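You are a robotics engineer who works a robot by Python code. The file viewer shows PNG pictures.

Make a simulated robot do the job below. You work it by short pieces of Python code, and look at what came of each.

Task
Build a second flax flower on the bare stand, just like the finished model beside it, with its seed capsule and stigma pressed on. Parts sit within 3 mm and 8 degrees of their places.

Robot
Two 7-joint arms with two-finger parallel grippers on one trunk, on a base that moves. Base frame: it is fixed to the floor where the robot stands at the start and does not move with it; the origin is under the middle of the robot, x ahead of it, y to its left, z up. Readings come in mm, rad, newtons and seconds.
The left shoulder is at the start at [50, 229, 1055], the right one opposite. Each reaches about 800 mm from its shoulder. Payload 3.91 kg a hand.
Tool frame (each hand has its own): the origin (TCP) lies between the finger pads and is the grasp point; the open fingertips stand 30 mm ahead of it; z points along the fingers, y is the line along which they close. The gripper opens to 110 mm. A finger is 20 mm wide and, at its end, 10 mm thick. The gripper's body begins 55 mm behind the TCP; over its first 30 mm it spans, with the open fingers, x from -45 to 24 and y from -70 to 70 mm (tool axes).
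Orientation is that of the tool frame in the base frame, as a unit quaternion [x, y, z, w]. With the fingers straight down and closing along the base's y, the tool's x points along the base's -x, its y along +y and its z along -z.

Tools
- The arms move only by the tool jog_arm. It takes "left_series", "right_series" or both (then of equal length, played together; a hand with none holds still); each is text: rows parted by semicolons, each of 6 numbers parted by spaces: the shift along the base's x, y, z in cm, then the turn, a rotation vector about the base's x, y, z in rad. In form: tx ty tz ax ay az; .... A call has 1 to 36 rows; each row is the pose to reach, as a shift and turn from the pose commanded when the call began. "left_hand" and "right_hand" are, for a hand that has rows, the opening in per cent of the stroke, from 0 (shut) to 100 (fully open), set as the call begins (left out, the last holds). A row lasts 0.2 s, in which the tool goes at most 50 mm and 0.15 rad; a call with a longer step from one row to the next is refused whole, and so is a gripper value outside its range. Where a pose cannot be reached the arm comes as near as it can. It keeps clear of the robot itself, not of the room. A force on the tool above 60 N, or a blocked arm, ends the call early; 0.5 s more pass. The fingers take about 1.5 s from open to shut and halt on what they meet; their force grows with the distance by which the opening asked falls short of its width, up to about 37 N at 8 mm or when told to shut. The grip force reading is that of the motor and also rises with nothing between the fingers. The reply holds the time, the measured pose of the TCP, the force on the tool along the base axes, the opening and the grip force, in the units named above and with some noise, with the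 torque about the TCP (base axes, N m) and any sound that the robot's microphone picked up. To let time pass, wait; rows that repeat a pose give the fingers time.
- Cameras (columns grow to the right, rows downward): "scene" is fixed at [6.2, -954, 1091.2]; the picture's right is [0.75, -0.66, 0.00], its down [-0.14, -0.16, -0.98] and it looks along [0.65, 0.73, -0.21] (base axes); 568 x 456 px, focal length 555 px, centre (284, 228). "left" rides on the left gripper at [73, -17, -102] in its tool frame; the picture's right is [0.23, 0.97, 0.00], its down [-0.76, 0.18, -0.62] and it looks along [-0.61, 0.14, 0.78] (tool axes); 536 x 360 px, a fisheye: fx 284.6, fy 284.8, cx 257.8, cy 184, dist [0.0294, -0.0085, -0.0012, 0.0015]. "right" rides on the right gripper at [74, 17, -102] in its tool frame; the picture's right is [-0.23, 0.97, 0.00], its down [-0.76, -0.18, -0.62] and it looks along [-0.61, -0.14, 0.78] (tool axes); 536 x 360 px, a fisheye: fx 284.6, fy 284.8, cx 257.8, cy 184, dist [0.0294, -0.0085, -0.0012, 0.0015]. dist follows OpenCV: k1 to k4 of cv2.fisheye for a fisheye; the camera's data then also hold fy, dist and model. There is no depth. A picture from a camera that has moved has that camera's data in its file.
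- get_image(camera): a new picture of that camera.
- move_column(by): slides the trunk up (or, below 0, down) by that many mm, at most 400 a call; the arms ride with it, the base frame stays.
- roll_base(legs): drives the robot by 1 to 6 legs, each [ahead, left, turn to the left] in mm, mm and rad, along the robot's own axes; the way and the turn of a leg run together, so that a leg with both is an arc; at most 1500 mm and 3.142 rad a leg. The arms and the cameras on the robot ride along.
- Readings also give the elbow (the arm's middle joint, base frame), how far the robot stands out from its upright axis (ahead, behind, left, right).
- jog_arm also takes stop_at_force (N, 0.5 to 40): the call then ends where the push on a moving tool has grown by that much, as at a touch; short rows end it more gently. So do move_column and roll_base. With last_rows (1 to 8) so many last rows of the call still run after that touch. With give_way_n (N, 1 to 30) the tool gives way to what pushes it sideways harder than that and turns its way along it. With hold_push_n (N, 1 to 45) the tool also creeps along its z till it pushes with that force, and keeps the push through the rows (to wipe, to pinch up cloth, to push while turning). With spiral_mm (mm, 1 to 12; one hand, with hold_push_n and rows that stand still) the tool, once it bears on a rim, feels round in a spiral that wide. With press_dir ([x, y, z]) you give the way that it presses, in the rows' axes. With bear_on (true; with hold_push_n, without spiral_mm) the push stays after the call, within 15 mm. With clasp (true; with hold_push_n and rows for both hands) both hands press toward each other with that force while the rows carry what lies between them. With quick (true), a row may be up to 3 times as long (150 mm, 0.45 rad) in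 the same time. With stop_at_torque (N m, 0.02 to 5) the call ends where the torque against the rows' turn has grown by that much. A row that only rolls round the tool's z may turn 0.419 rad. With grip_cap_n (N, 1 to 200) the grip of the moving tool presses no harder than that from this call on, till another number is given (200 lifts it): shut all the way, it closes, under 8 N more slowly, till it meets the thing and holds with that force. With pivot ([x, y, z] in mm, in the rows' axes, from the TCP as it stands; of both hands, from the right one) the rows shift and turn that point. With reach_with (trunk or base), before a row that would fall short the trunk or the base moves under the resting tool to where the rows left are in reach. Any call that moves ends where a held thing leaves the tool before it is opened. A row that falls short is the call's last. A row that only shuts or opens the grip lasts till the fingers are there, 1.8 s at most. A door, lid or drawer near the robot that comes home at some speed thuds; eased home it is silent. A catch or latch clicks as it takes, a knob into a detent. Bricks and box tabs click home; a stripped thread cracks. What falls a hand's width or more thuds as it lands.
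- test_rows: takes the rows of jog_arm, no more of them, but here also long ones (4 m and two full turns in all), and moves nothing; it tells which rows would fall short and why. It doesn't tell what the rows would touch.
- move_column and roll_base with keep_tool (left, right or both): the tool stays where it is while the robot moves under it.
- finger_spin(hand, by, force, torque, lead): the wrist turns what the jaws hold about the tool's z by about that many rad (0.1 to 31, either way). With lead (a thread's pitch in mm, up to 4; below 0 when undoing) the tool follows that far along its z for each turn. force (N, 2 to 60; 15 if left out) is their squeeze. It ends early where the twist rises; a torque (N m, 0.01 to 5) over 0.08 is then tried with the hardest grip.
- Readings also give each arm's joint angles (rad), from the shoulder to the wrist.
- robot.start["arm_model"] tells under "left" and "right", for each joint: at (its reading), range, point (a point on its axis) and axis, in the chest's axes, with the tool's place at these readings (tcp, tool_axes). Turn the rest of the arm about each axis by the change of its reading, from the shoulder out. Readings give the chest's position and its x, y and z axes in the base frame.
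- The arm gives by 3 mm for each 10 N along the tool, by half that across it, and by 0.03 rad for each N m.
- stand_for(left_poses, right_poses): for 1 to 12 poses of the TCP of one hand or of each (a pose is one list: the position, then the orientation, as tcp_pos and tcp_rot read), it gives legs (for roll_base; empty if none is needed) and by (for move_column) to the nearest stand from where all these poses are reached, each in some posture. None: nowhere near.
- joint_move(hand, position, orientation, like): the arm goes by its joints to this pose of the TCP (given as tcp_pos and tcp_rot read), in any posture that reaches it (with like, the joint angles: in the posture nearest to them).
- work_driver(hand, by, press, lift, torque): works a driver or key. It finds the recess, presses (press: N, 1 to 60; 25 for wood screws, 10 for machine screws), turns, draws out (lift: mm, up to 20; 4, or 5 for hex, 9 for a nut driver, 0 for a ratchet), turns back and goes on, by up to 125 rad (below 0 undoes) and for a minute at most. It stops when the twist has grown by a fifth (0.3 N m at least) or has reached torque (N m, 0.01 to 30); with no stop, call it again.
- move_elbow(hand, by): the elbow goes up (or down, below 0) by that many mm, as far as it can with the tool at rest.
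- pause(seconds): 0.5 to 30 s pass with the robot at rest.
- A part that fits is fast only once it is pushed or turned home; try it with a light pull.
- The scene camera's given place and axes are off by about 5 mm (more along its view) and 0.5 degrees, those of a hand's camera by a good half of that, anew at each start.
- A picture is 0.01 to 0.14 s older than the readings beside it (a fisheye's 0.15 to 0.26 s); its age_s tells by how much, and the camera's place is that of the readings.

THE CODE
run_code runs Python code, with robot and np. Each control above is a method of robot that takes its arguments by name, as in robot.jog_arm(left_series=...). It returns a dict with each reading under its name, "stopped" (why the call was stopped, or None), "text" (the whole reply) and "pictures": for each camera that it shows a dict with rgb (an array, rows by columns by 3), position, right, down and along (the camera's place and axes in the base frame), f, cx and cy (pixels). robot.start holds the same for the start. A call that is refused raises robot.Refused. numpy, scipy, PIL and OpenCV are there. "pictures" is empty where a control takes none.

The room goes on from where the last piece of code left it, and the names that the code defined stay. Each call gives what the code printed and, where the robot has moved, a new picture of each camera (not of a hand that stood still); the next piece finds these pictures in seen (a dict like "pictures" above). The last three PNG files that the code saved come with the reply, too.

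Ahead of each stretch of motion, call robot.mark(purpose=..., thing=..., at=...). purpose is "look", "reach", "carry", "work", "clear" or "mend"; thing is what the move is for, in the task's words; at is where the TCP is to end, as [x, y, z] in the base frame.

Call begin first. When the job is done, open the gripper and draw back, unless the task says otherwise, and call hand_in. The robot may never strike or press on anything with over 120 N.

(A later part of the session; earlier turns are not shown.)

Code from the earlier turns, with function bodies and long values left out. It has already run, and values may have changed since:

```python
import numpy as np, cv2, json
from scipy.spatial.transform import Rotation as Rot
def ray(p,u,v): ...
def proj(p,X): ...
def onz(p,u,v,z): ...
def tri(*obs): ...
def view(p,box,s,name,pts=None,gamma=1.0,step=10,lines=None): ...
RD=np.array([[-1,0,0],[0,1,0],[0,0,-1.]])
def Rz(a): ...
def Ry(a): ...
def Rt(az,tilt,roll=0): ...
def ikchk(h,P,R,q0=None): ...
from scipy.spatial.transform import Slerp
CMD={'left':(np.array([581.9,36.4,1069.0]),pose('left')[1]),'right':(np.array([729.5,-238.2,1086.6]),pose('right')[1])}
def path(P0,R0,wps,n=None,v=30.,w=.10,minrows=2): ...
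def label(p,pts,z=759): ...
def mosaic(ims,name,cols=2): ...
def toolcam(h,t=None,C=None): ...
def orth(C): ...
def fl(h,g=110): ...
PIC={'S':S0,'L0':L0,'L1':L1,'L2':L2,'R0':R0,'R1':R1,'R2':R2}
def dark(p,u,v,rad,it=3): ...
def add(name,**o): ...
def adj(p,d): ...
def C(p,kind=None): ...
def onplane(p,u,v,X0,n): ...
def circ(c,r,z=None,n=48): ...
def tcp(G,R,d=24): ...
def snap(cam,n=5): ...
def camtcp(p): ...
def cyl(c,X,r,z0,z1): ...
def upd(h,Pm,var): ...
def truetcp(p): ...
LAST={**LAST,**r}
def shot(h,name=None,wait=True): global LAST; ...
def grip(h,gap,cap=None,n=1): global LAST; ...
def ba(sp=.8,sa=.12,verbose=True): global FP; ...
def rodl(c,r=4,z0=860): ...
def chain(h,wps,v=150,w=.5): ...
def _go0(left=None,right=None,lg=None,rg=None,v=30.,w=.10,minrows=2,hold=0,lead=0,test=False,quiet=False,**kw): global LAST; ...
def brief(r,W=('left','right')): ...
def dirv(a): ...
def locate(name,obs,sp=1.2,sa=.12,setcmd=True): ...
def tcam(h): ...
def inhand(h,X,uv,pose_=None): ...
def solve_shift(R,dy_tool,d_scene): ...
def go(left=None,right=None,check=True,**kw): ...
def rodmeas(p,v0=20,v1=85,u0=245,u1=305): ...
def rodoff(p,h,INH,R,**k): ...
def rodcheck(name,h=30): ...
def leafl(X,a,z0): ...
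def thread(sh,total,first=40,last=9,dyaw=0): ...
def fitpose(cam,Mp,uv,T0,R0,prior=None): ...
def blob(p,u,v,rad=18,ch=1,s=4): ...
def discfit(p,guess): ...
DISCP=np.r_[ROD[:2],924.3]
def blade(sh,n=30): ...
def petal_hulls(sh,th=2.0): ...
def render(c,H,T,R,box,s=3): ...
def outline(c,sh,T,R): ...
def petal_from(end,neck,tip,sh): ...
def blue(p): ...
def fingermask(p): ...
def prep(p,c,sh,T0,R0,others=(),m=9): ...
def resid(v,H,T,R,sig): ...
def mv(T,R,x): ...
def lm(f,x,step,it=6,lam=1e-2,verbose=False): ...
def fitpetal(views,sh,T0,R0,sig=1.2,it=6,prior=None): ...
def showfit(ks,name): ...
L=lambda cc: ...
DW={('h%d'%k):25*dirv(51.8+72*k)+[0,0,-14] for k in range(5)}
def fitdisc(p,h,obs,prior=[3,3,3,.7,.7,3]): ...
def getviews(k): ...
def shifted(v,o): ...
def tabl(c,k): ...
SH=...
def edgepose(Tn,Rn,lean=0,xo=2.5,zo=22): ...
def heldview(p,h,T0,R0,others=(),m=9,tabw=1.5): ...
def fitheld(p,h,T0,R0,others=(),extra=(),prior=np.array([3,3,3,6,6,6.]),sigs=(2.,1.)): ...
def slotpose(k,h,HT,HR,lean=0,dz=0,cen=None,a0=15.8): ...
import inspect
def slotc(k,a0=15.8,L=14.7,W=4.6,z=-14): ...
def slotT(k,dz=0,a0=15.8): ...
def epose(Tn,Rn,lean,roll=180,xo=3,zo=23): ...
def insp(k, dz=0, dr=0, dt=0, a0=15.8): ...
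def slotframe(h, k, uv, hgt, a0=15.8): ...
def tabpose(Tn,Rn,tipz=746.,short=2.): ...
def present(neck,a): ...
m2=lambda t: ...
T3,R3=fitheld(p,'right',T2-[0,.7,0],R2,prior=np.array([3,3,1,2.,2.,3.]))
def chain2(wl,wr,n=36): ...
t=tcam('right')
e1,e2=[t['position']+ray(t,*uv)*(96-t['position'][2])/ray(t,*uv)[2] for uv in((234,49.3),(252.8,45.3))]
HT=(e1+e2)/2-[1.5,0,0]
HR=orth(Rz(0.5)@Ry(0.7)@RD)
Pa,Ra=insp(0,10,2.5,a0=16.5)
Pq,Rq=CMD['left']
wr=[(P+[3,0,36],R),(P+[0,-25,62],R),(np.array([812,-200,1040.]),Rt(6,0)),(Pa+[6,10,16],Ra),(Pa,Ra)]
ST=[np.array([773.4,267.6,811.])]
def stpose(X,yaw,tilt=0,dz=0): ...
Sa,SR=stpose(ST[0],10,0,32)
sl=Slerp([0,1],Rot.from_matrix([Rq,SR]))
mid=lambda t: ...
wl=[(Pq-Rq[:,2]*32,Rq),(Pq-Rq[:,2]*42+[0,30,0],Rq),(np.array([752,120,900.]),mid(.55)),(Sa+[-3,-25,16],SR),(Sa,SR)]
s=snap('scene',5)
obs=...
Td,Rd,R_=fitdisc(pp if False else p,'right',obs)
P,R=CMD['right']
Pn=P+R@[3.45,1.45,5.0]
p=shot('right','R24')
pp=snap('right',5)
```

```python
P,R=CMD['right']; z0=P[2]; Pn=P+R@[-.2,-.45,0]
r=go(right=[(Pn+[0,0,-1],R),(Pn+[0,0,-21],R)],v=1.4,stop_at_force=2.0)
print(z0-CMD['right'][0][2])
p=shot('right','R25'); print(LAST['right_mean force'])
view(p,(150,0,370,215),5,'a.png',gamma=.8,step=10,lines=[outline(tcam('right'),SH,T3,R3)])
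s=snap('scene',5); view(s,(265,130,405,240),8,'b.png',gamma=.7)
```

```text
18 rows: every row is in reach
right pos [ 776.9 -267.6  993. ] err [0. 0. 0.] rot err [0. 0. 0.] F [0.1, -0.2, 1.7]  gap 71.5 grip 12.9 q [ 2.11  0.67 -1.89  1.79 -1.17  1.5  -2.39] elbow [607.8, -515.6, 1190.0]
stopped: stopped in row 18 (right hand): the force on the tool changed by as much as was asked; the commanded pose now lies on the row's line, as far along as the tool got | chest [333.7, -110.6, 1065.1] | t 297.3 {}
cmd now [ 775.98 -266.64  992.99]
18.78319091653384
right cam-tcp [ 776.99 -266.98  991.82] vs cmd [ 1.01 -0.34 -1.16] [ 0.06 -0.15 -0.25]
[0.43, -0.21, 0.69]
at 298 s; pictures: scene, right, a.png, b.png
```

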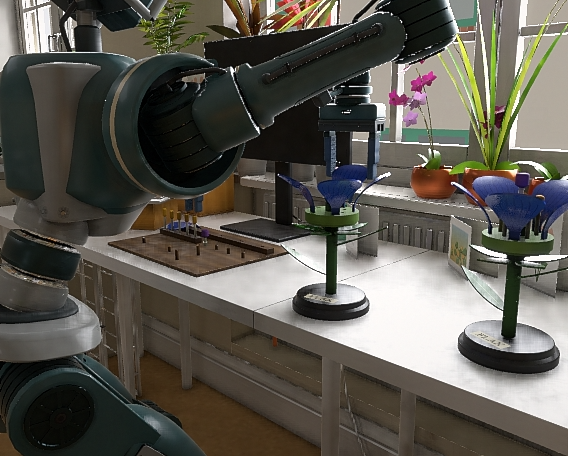

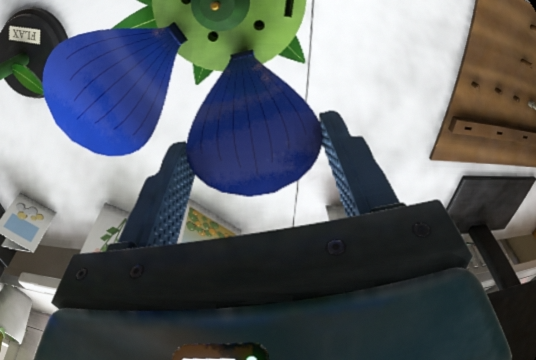

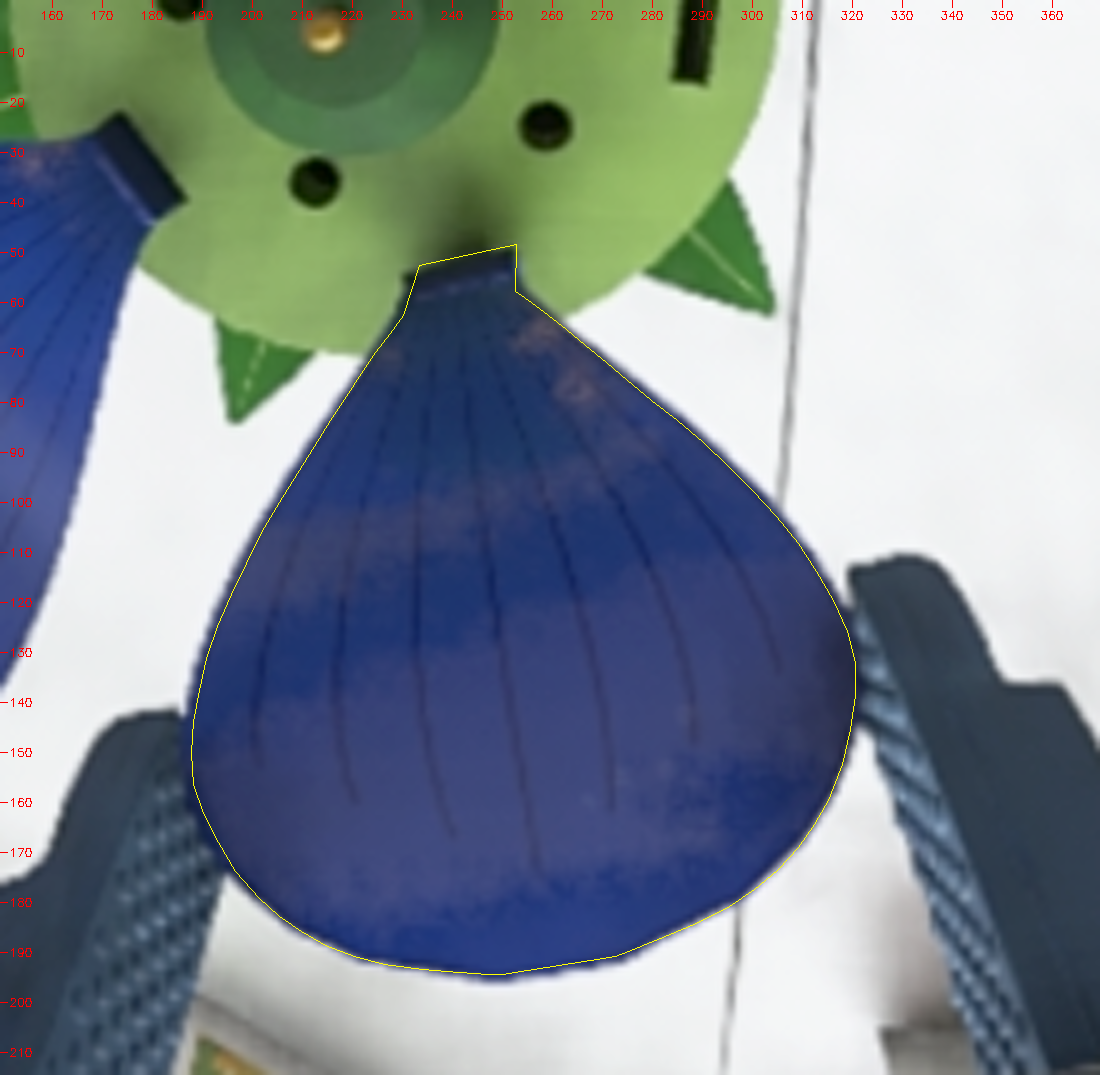

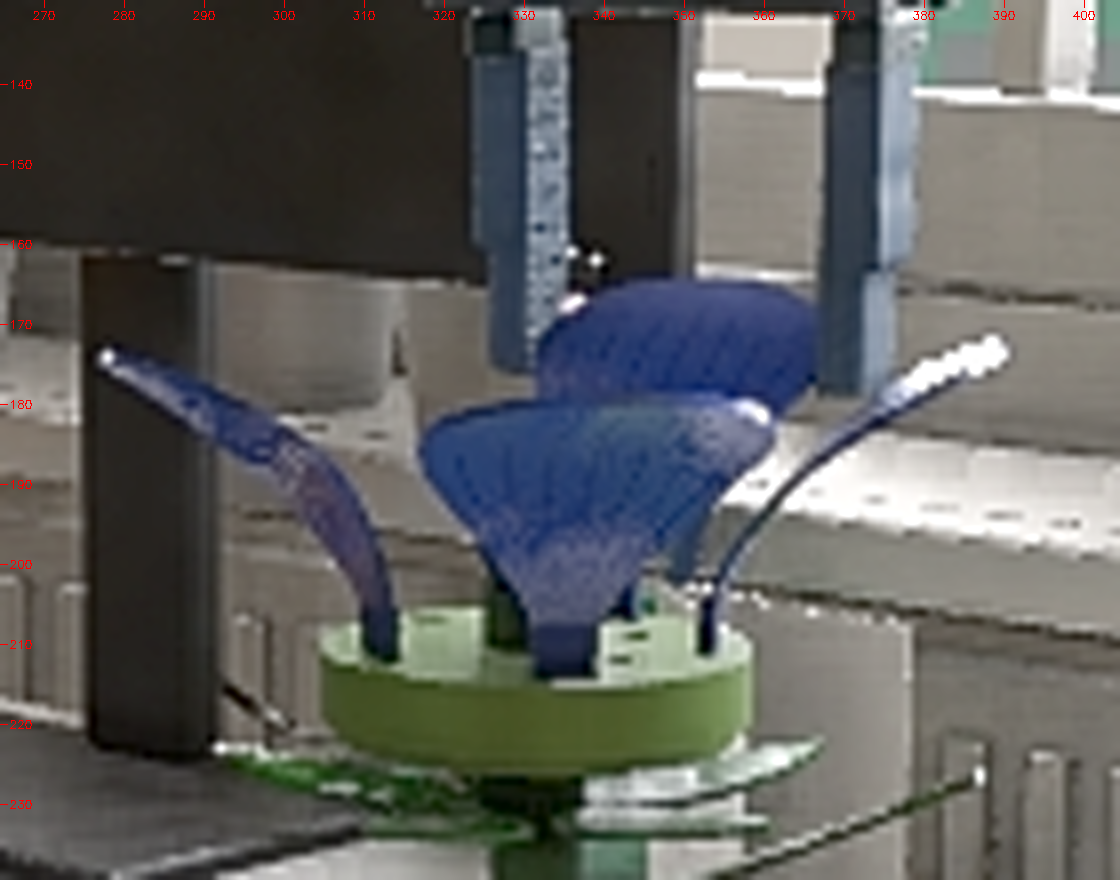

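```python
pl=shot('left','L59',wait=False)
view(pl,(235,80,295,150),14,'a.png',gamma=.8,step=5)
view(pl,(280,90,536,280),4,'b.png',gamma=.8,step=10)
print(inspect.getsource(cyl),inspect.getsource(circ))
```

```text
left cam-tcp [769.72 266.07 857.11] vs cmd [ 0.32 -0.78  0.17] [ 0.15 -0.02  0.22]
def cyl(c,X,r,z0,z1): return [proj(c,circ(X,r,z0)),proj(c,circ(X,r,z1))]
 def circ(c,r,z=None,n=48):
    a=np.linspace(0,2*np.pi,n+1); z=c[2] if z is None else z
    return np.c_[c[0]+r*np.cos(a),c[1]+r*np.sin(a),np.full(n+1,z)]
at 298 s; pictures: a.png, b.png
```

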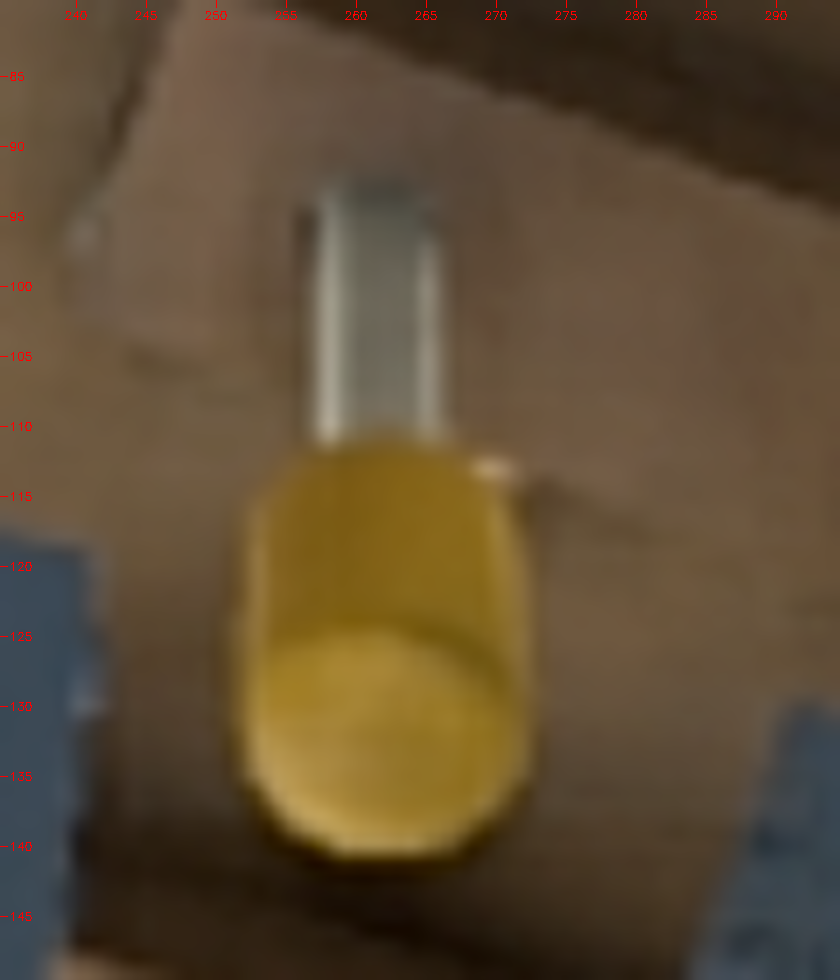

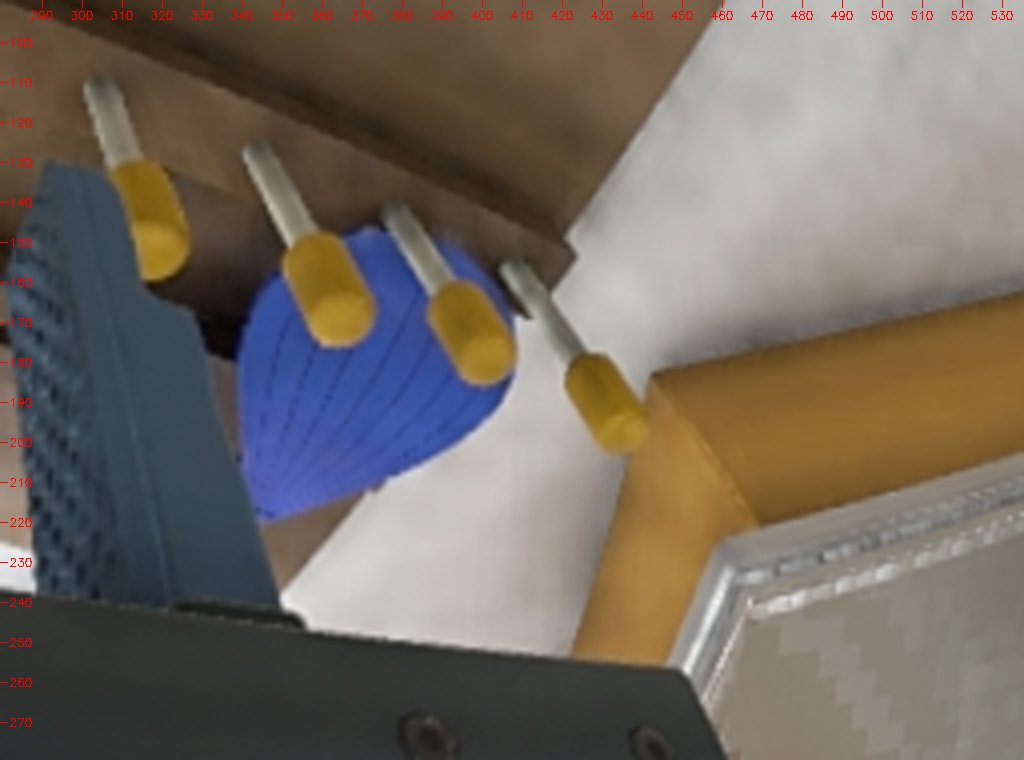

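```python
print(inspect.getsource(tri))
c=C(pl); c54=C(PIC['L54'])
print('top',tri([(c,262,133),(c54,437.5,213)]),'base',tri([(c,261.2,96),(c54,404.3,160)]))
for uv in((262,133),(318.5,152.5),(364.5,169),(401,179),(435,196.5)): print('top',onz(c,*uv,811))
for uv in((261.2,96),(304.3,112),(343.7,128.5),(378,144.5),(408,157.5)): print('base',onz(c,*uv,755))
print('box corner',onz(c,442.5,183,733),onz(c,535,163,733),onz(c,423,252,733),'lid corner',onz(c,461,225,820),onz(c,461,225,827))
view(pl,(235,80,295,150),14,'a.png',gamma=.8,step=5,lines=cyl(c,onz(c,262,133,811),5.5,790,809)+cyl(c,onz(c,261.2,96,755),2.6,755,790))
```

```text
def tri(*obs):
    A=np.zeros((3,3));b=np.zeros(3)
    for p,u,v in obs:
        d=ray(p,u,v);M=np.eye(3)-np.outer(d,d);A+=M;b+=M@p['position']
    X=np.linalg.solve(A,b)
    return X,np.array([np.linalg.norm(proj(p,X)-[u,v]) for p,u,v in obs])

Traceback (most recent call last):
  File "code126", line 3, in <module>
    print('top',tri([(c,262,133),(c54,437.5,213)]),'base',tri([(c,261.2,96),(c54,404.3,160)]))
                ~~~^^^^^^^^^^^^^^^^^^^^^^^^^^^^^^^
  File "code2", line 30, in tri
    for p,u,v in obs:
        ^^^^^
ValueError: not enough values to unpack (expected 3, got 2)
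at 298 s; pictures: none, as the robot has not moved
```

```python
print('top',tri((c,262,133),(c54,437.5,213)),'base',tri((c,261.2,96),(c54,404.3,160)))
for uv in((262,133),(318.5,152.5),(364.5,169),(401,179),(435,196.5)): print('top',onz(c,*uv,811))
for uv in((261.2,96),(304.3,112),(343.7,128.5),(378,144.5),(408,157.5)): print('base',onz(c,*uv,755))
print('box corner',onz(c,442.5,183,733),onz(c,535,163,733),onz(c,423,252,733),'lid corner',onz(c,461,225,820),onz(c,461,225,827))
view(pl,(235,80,295,150),14,'a.png',gamma=.8,step=5,lines=cyl(c,onz(c,262,133,811),5.5,790,809)+cyl(c,onz(c,261.2,96,755),2.6,755,790))
view(PIC['L54'],(390,145,460,230),11,'b.png',gamma=.8,step=5,lines=cyl(c54,onz(c,262,133,811),5.5,790,809)+cyl(c54,onz(c,261.2,96,755),2.6,755,790))
```

```text
top (array([771.9 , 266.78, 814.19]), array([1.18, 1.09])) base (array([771.36, 266.64, 757.15]), array([1.04, 1.01]))
top [773.74 268.17 811.  ]
top [771.91 305.19 811.  ]
top [769.88 340.16 811.  ]
top [765.3  371.13 811.  ]
top [765.91 412.21 811.  ]
base [772.36 267.75 755.  ]
base [770.74 303.42 755.  ]
base [769.59 339.85 755.  ]
base [768.93 376.66 755.  ]
base [766.63 413.22 755.  ]
box corner [780.1 501.  733. ] [684.42 634.55 733.  ] [886.89 578.72 733.  ] lid corner [774.65 455.77 820.  ] [770.97 444.43 827.  ]
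at 298 s; pictures: a.png, b.png
```

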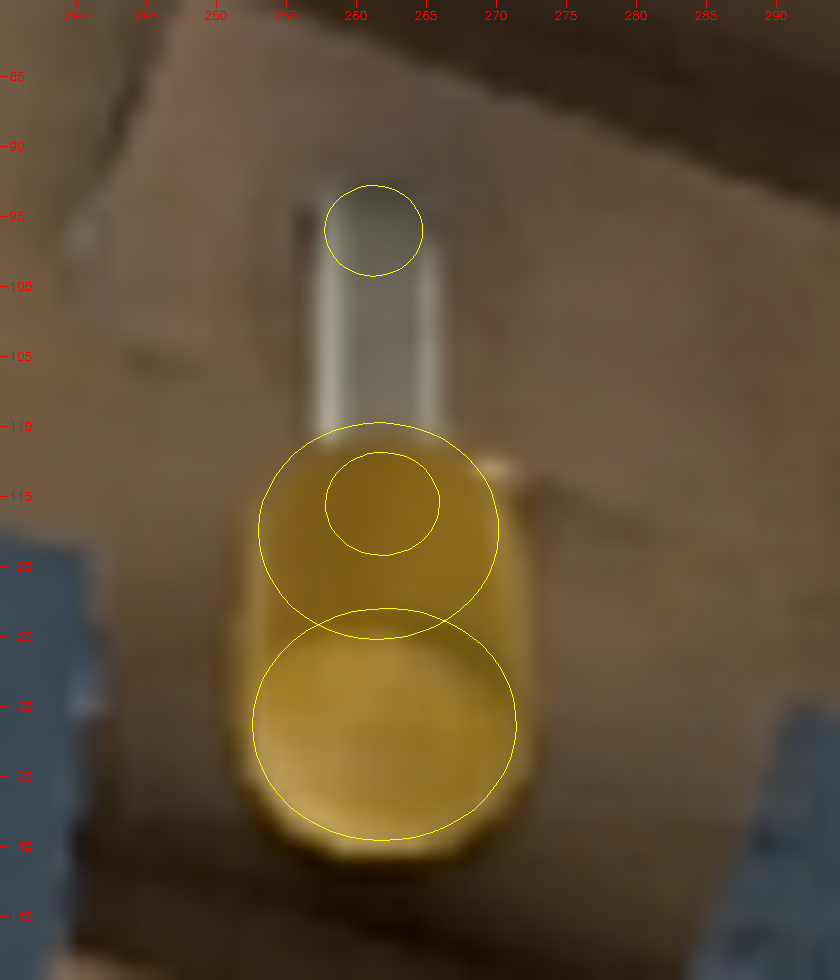

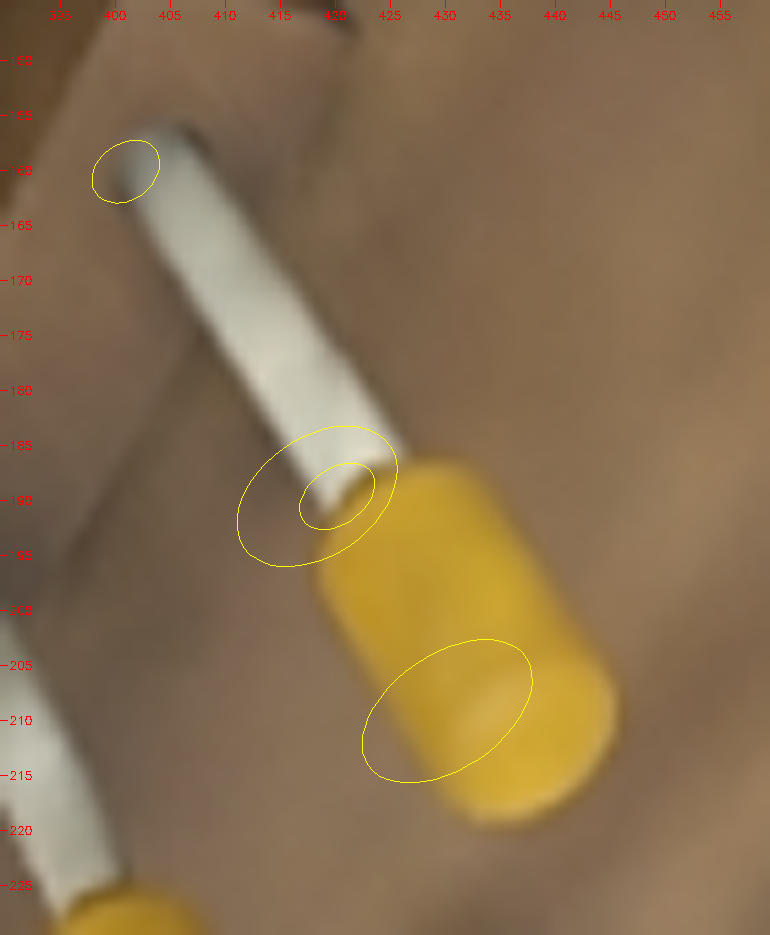

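```python
P,R=CMD['right']; Pq,Rq=CMD['left']
PARK=(np.array([590,-540,1060.]),Rt(0,0))
wr=[(P+[0,0,30],R),(P+[-6,-24,56],R),(np.array([690,-440,1062.]),Rt(6,0)),PARK]
Pn=Pq+Rq@[1,.5,33]
print(go(left=[(Pq+Rq@[1,.5,8],Rq),(Pn,Rq)],right=wr,v=26,test=True))
robot.mark(purpose='clear',thing='fourth petal, seated in its slot',at=[float(x) for x in PARK[0]])
grip('right',80)
robot.mark(purpose='reach',thing='first stamen in the rack (left hand); right hand draws back',at=[float(x) for x in Pn])
r=go(left=[(Pq+Rq@[1,.5,8],Rq),(Pn,Rq)],right=wr,v=24)
p=shot('left','L60')
view(p,(215,90,315,200),9,'a.png',gamma=.8,step=5)
s=snap('scene',5); view(s,(265,130,405,240),8,'b.png',gamma=.7)
```

```text
17 rows: right hand would fall short: row 14, 15, 16, 17 (row 14: joint 1, 6 at its end (1 is at the shoulder); short by 9.0 mm and 0.0 rad; another posture of the arm reaches the last pose; with reach_with the robot looks for a place from which the rows are in reach)
right hand would fall short: row 14, 15, 16, 17 (row 14: joint 1, 6 at its end (1 is at the shoulder); short by 9.0 mm and 0.0 rad; another posture of the arm reaches the last pose; with reach_with the robot looks for a place from which the rows are in reach)
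left pos [769.3 266.2 856.6] err [-0.11 -0.66 -0.34] rot err [0.23 0.02 0.33] F [0.7, 0.4, 0.1] [-0.08, -0.37, 0.17] gap 24.2 grip 0.1 q [ 2.    1.18 -2.16  1.78 -1.46  1.35 -2.42] elbow [508.1, 400.5, 1109.3]
right pos [ 776.4 -268.   992.9] err [ 0.42 -1.36 -0.09] rot err [ 0.02  0.01 -0.43] F [0.5, 0.0, 0.7] [0.13, -0.03, 0.15] gap 80.1 grip 0.0 q [ 2.11  0.68 -1.89  1.8  -1.17  1.5  -2.39] elbow [606.7, -520.4, 1192.9]
stopped: None | chest [333.8, -110.6, 1065.1] | t 298.4 {}
19 rows: right hand would fall short: row 16, 17, 18, 19 (row 16: joint 1, 6 at its end (1 is at the shoulder); short by 17.0 mm and 0.017 rad; another posture of the arm reaches the last pose; with reach_with the robot looks for a place from which the rows are in reach)
Traceback (most recent call last):
  File "code128", line 9, in <module>
    r=go(left=[(Pq+Rq@[1,.5,8],Rq),(Pn,Rq)],right=wr,v=24)
  File "code38", line 8, in go
    if 'every row' not in t: raise RuntimeError('not in reach')
                             ^^^^^^^^^^^^^^^^^^^^^^^^^^^^^^^^^^
RuntimeError: not in reach
at 298 s; pictures: scene, right
```

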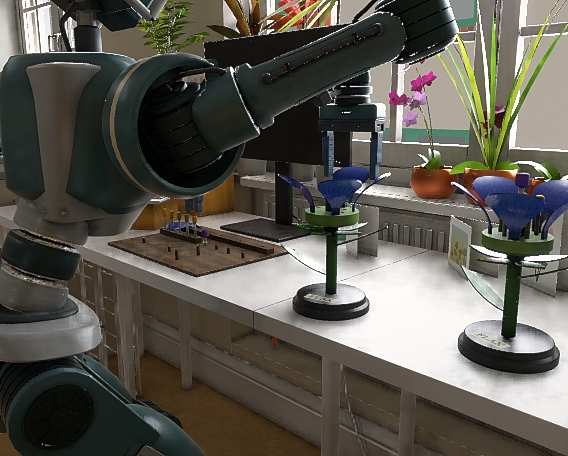

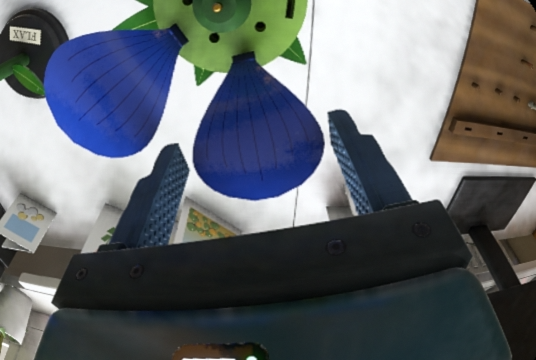

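```python
P,R=CMD['right']
for pk in((np.array([630,-540,1060.]),Rt(35,25)),(np.array([640,-540,1060.]),Rt(20,20)),(np.array([620,-560,1050.]),Rt(40,35))):
    wr=[(P+[0,0,30],R),(P+[-6,-24,56],R),(np.array([700,-440,1062.]),Rt(22,10)),pk]
    t=go(left=[(Pq+Rq@[1,.5,8],Rq),(Pn,Rq)],right=wr,v=24,test=True)
    q,e,an,el=ikchk('right',*pk); print(q.round(2),el, 'cam',pk[0]+pk[1]@[74,17,-102],'flower px',proj(tcam('right'),pk[1].T@(DISCP-pk[0])))
```

```text
18 rows: right hand would fall short: row 15, 16, 17, 18 (row 15: joint 7 at its end (1 is at the shoulder); short by 20.0 mm and 0.052 rad; another posture of the arm reaches the last pose; with reach_with the robot looks for a place from which the rows are in reach)
[ 1.85  1.41 -1.18  2.41 -1.32  1.88 -2.39] [ 445.69 -642.94 1090.38] cam [ 530.   -589.27 1121.17] flower px [396.64 135.88]
17 rows: every row is in reach
[ 2.33  1.61 -1.55  2.24 -1.25  1.92 -2.6 ] [ 390.36 -650.08 1071.81] cam [ 536.06 -559.74 1130.54] flower px [444.32 117.02]
19 rows: right hand would fall short: row 14, 15, 16, 17, 18, 19 (row 14: joint 7 at its end (1 is at the shoulder); short by 11.0 mm and 0.035 rad; another posture of the arm reaches the last pose; with reach_with the robot looks for a place from which the rows are in reach)
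[ 1.51  0.96 -0.84  1.8  -1.35  1.98 -2.39] [ 574.55 -584.74 1067.32] cam [ 517.82 -623.55 1091.11] flower px [382.   123.16]
at 298 s; pictures: scene
```

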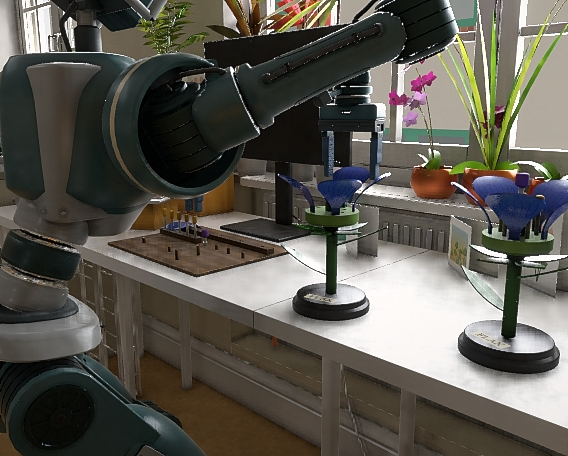

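```python
for pk in((np.array([690,-540,1095.]),Rt(10,10)),(np.array([670,-530,1095.]),Rt(15,15)),(np.array([700,-560,1090.]),Rt(15,10))):
    wr=[(P+[0,0,30],R),(P+[-6,-24,56],R),(np.array([725,-430,1075.]),Rt(16,5)),pk]
    t=go(left=[(Pq+Rq@[1,.5,8],Rq),(Pn,Rq)],right=wr,v=24,test=True)
    q=LAST['right_joint angles']
    for a,b in zip(*path(P,R,wr,12)): q,e,an,el=ikchk('right',a,b,q)
    print(q.round(2),el,'flower px',proj(tcam('right'),pk[1].T@(DISCP-pk[0])),'elbow px',proj(C(s),el))
```

```text
17 rows: every row is in reach
[ 2.6   1.41 -1.97  1.82 -1.3   1.96 -2.87] [ 424.86 -642.87 1118.28] flower px [469.57  65.91] elbow px [406.45  72.22]
17 rows: every row is in reach
[ 2.5   1.51 -1.78  1.93 -1.29  1.96 -2.9 ] [ 410.16 -647.8  1093.39] flower px [449.21  80.27] elbow px [399.67 101.01]
17 rows: every row is in reach
[ 2.58  1.42 -1.98  1.82 -1.31  1.92 -2.9 ] [ 425.57 -643.11 1116.33] flower px [478.94  79.5 ] elbow px [407.06  74.53]
at 298 s; pictures: scene
```

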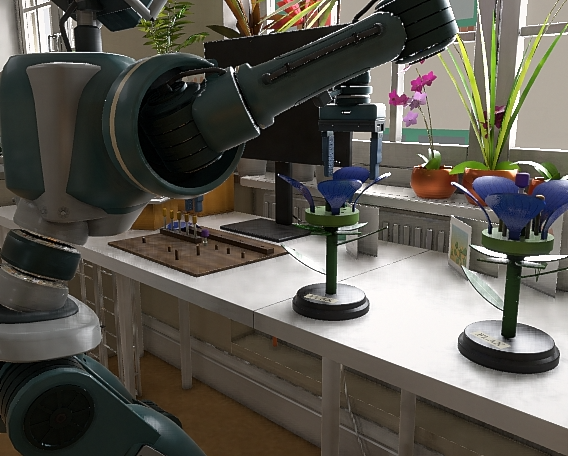

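```python
PARK=(np.array([690,-545,1095.]),Rt(8,10))
wr=[(P+[0,0,30],R),(P+[-6,-24,56],R),(np.array([725,-430,1075.]),Rt(13,5)),PARK]
robot.mark(purpose='reach',thing='first stamen in the rack (left hand); right hand draws back',at=[float(x) for x in Pn])
r=go(left=[(Pq+Rq@[1,.5,8],Rq),(Pn,Rq)],right=wr,v=24)
p=shot('left','L60'); pr=shot('right','R26',wait=False)
view(p,(215,90,315,200),9,'a.png',gamma=.8,step=5)
s=snap('scene',5); view(s,(265,130,405,240),8,'b.png',gamma=.7)
```

```text
17 rows: every row is in reach
left pos [767.5 267.5 823.4] err [-0.83  0.32 -0.54] rot err [0.23 0.02 0.33] F [-0.7, -0.7, -0.5]  gap 24.2 grip 0.0 q [ 1.9   1.18 -2.15  1.78 -1.5   1.28 -2.41] elbow [512.0, 399.2, 1100.5]
right pos [ 690.3 -544.9 1093.5] err [ 0.3  0.1 -1.5] rot err [-0.09 -0.24 -0.18] F [0.2, 0.1, -0.3]  gap 80.1 grip 0.0 q [ 2.45  1.44 -1.8   1.82 -1.33  1.99 -2.84] elbow [425.4, -646.4, 1108.9]
stopped: None | chest [334.7, -111.3, 1064.9] | t 302.4 {}
left cam-tcp [769.46 267.32 823.68] vs cmd [ 1.23  0.11 -0.2 ] [0.17 0.01 0.23]
right cam-tcp [ 689.39 -544.47 1092.59] vs cmd [-0.7   0.5  -1.98] [-0.2  -0.36 -0.21]
at 303 s; pictures: scene, right, left, a.png, b.png
```

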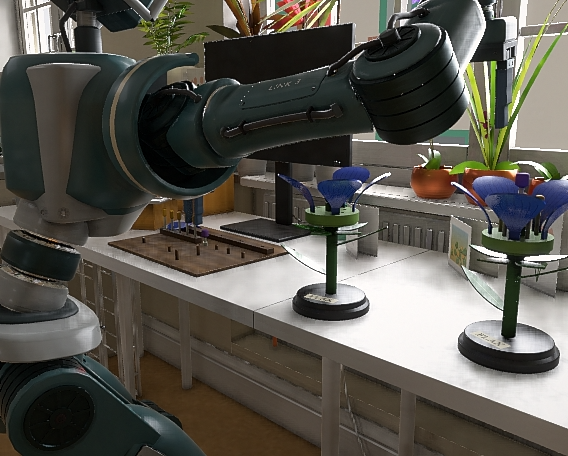

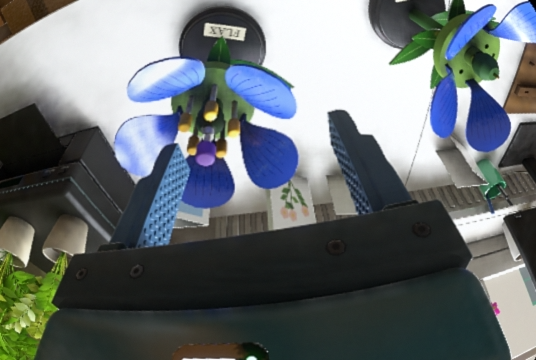

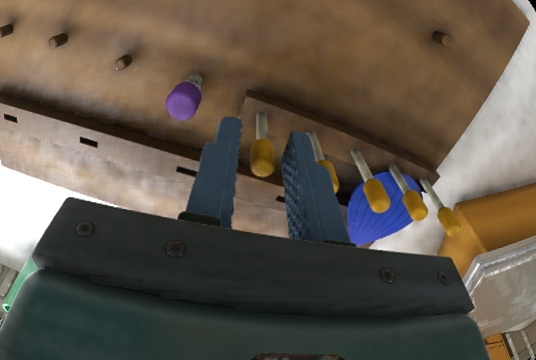

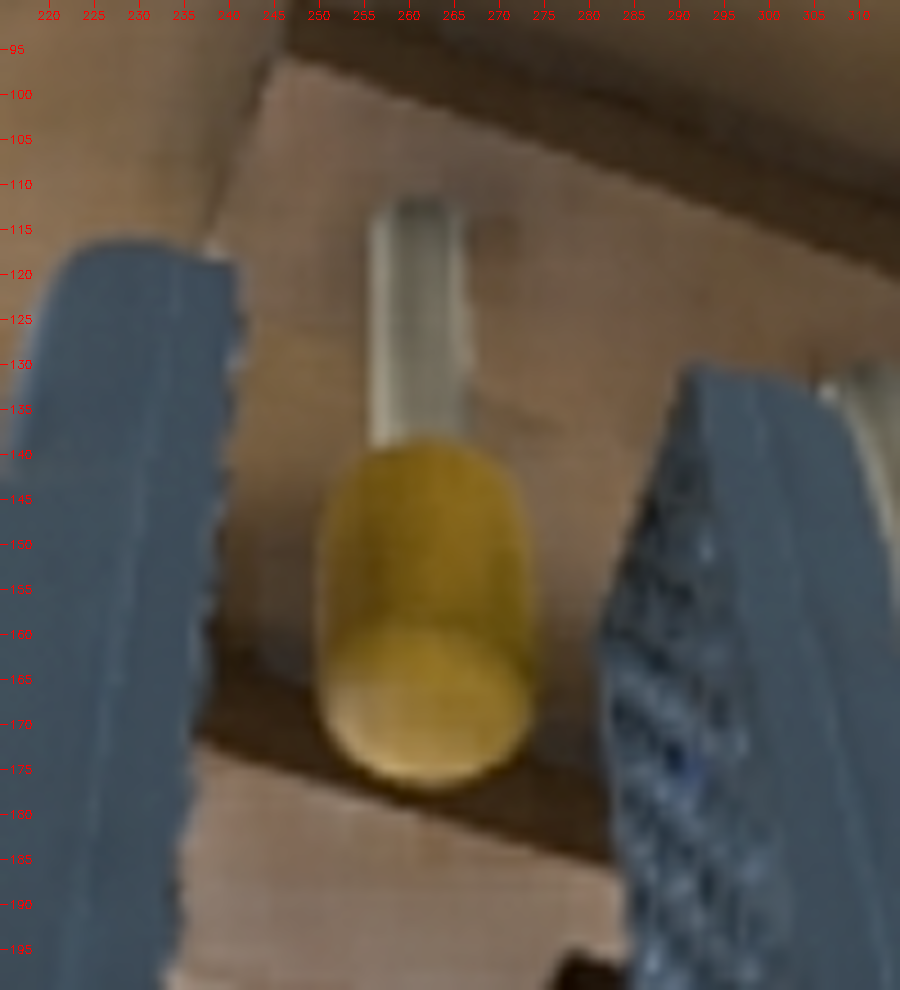

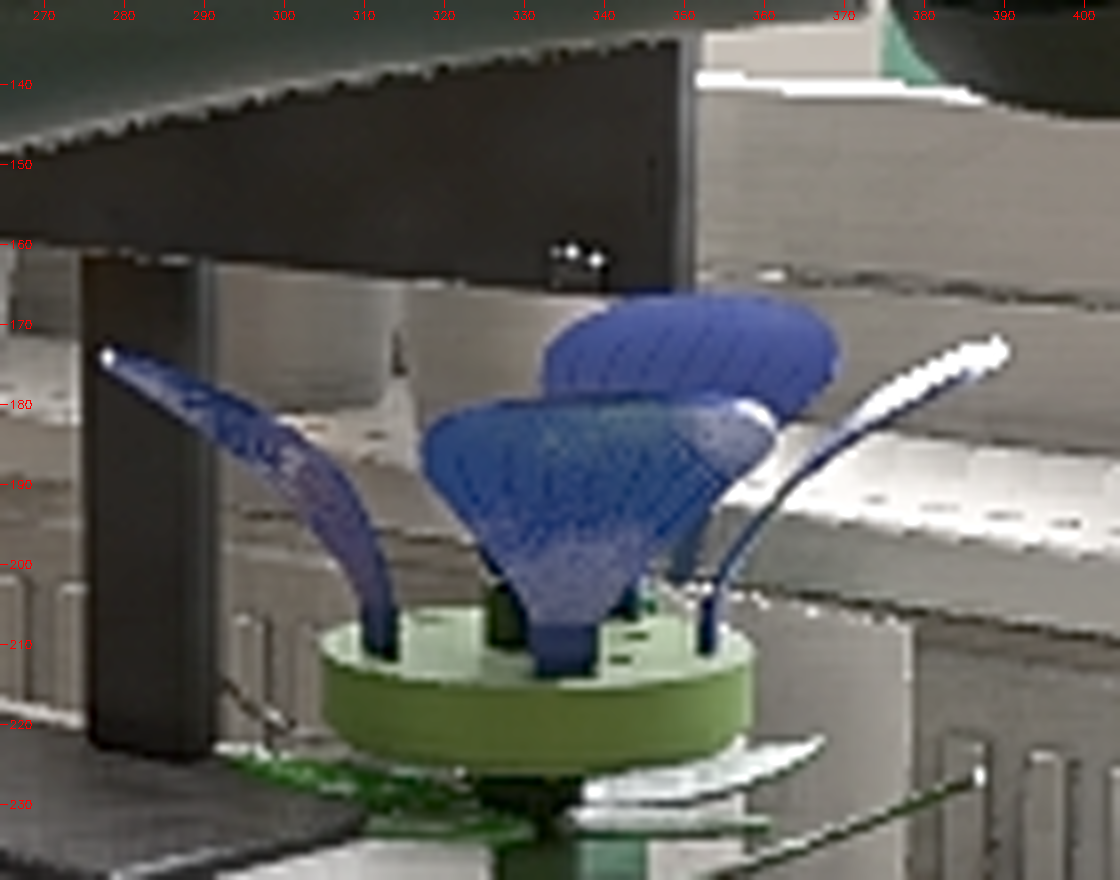

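```python
def tz(h,uv,z):
    t=tcam(h); d=ray(t,*uv); return t['position']+d*(z-t['position'][2])/d[2]
print(tz('left',(262,168.5),11),tz('left',(261,115.3),67.4))
grip('left',0,cap=15)
p=shot('left','L61')
view(p,(230,95,300,190),11,'a.png',gamma=.8,step=5)
```

```text
[-4.63  0.92 11.  ] [-2.94  0.49 67.4 ]
left pos [767.5 267.5 823.5] err [-0.74  0.29 -0.38] rot err [ 0.24 -0.09  0.33] F [-0.7, -0.1, 0.2] [-0.12, -0.04, 0.14] gap 11.0 grip 15.4 q [ 1.91  1.18 -2.15  1.78 -1.5   1.28 -2.41] elbow [512.0, 399.2, 1100.5]
right pos [ 690.4 -544.8 1093.3] err [ 0.32  0.17 -1.28] rot err [-0.09 -0.24 -0.18] F [0.4, -0.7, -0.4] [0.08, -0.11, 0.01] gap 80.1 grip 0.0 q [ 2.45  1.44 -1.8   1.82 -1.33  1.99 -2.84] elbow [427.1, -643.8, 1110.3]
stopped: None | chest [334.7, -111.3, 1064.9] | t 304.1 {}
left cam-tcp [769.36 267.32 823.68] vs cmd [ 1.13  0.11 -0.2 ] [0.17 0.01 0.24]
at 305 s; pictures: scene, left, a.png
```

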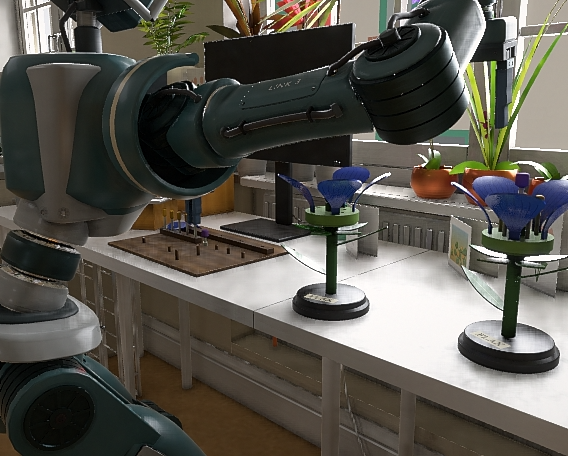

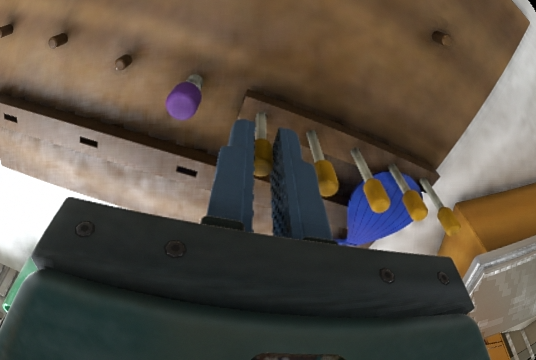

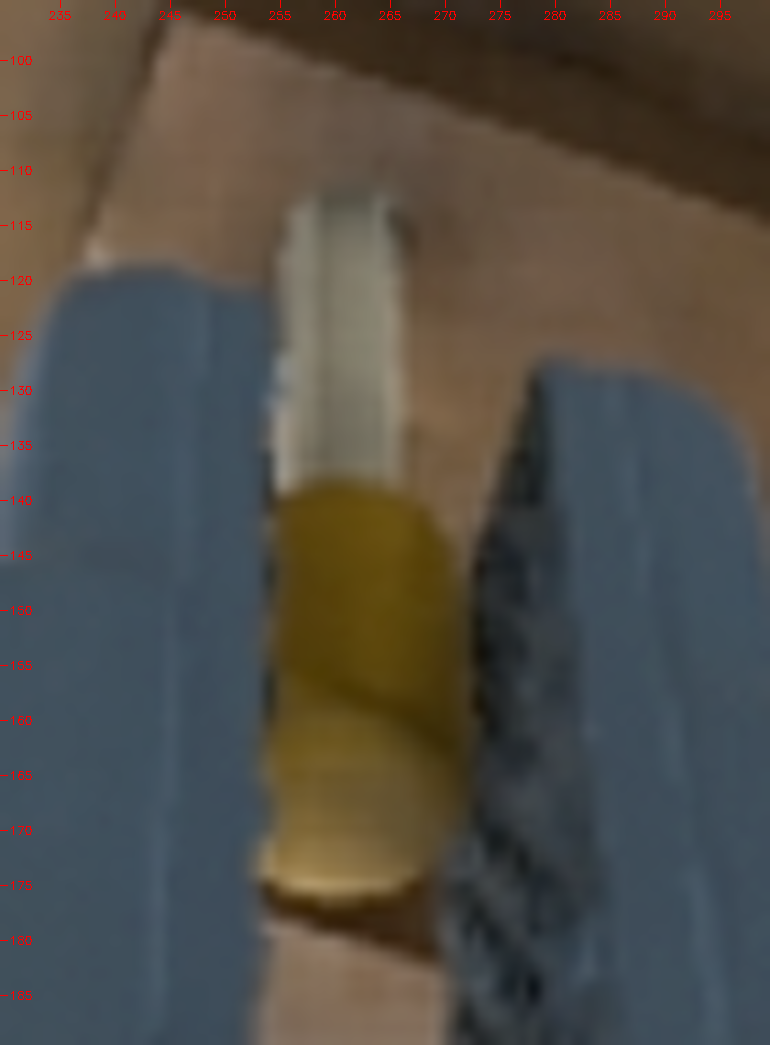

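```python
A0=16.8
def hole(k): return DISCP+[0,0,-14]+25*dirv(A0+36+72*k)
def holepose(k,E,dz,tilt=0,dr=0):
    a=A0+36+72*k; R=Rt(a+180,tilt); return hole(k)+[0,0,dz]+dr*dirv(a)-R@E,R
E=np.array([-2.8,.2,82.])
P,R=CMD['left']; Pa,Ra=holepose(1,E,12)
wps=[(P+[0,0,24],R),(P+[0,-8,64],R),(np.array([750,30,965.]),Rt(-14,0)),(np.array([708,-160,1018.]),Rt(-44,0)),(Pa+[2,28,8],Ra),(Pa,Ra)]
print(chain('left',wps+[holepose(1,E,-17)]))
robot.mark(purpose='carry',thing='first stamen to its hole in the disc',at=[float(x) for x in holepose(1,E,-16)[0]])
r=go(left=wps,v=24,w=.08)
p=shot('left','L62'); pr=shot('right','R27',wait=False)
view(p,(180,30,360,200),6,'a.png',gamma=.8,step=10)
s=snap('scene',5); view(s,(290,165,350,225),16,'b.png',gamma=.7,step=5,pts=[proj(C(s),hole(1)),proj(C(s),Pa+Ra@E)])
view(pr,(420,0,536,120),8,'c.png',gamma=.8)
```

```text
every row is in reach
30 rows: every row is in reach
left pos [ 691.8 -265.7 1003.4] err [ 0.86 -1.54 -0.9 ] rot err [-0.11 -0.2   0.07] F [0.3, -0.8, 0.2]  gap 10.9 grip 15.2 q [ 2.02 -0.22 -1.62  1.3  -1.11  1.55 -2.6 ] elbow [655.1, 29.9, 1194.5]
stopped: None | chest [334.7, -111.4, 1064.6] | t 311.0 {}
left cam-tcp [ 692.01 -266.78 1004.67] vs cmd [ 0.98 -2.44  0.47] [-0.1  -0.09  0.06]
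right cam-tcp [ 689.38 -544.46 1092.49] vs cmd [-0.7   0.52 -2.09] [-0.2  -0.36 -0.2 ]
at 311 s; pictures: scene, left, a.png, b.png, c.png
```

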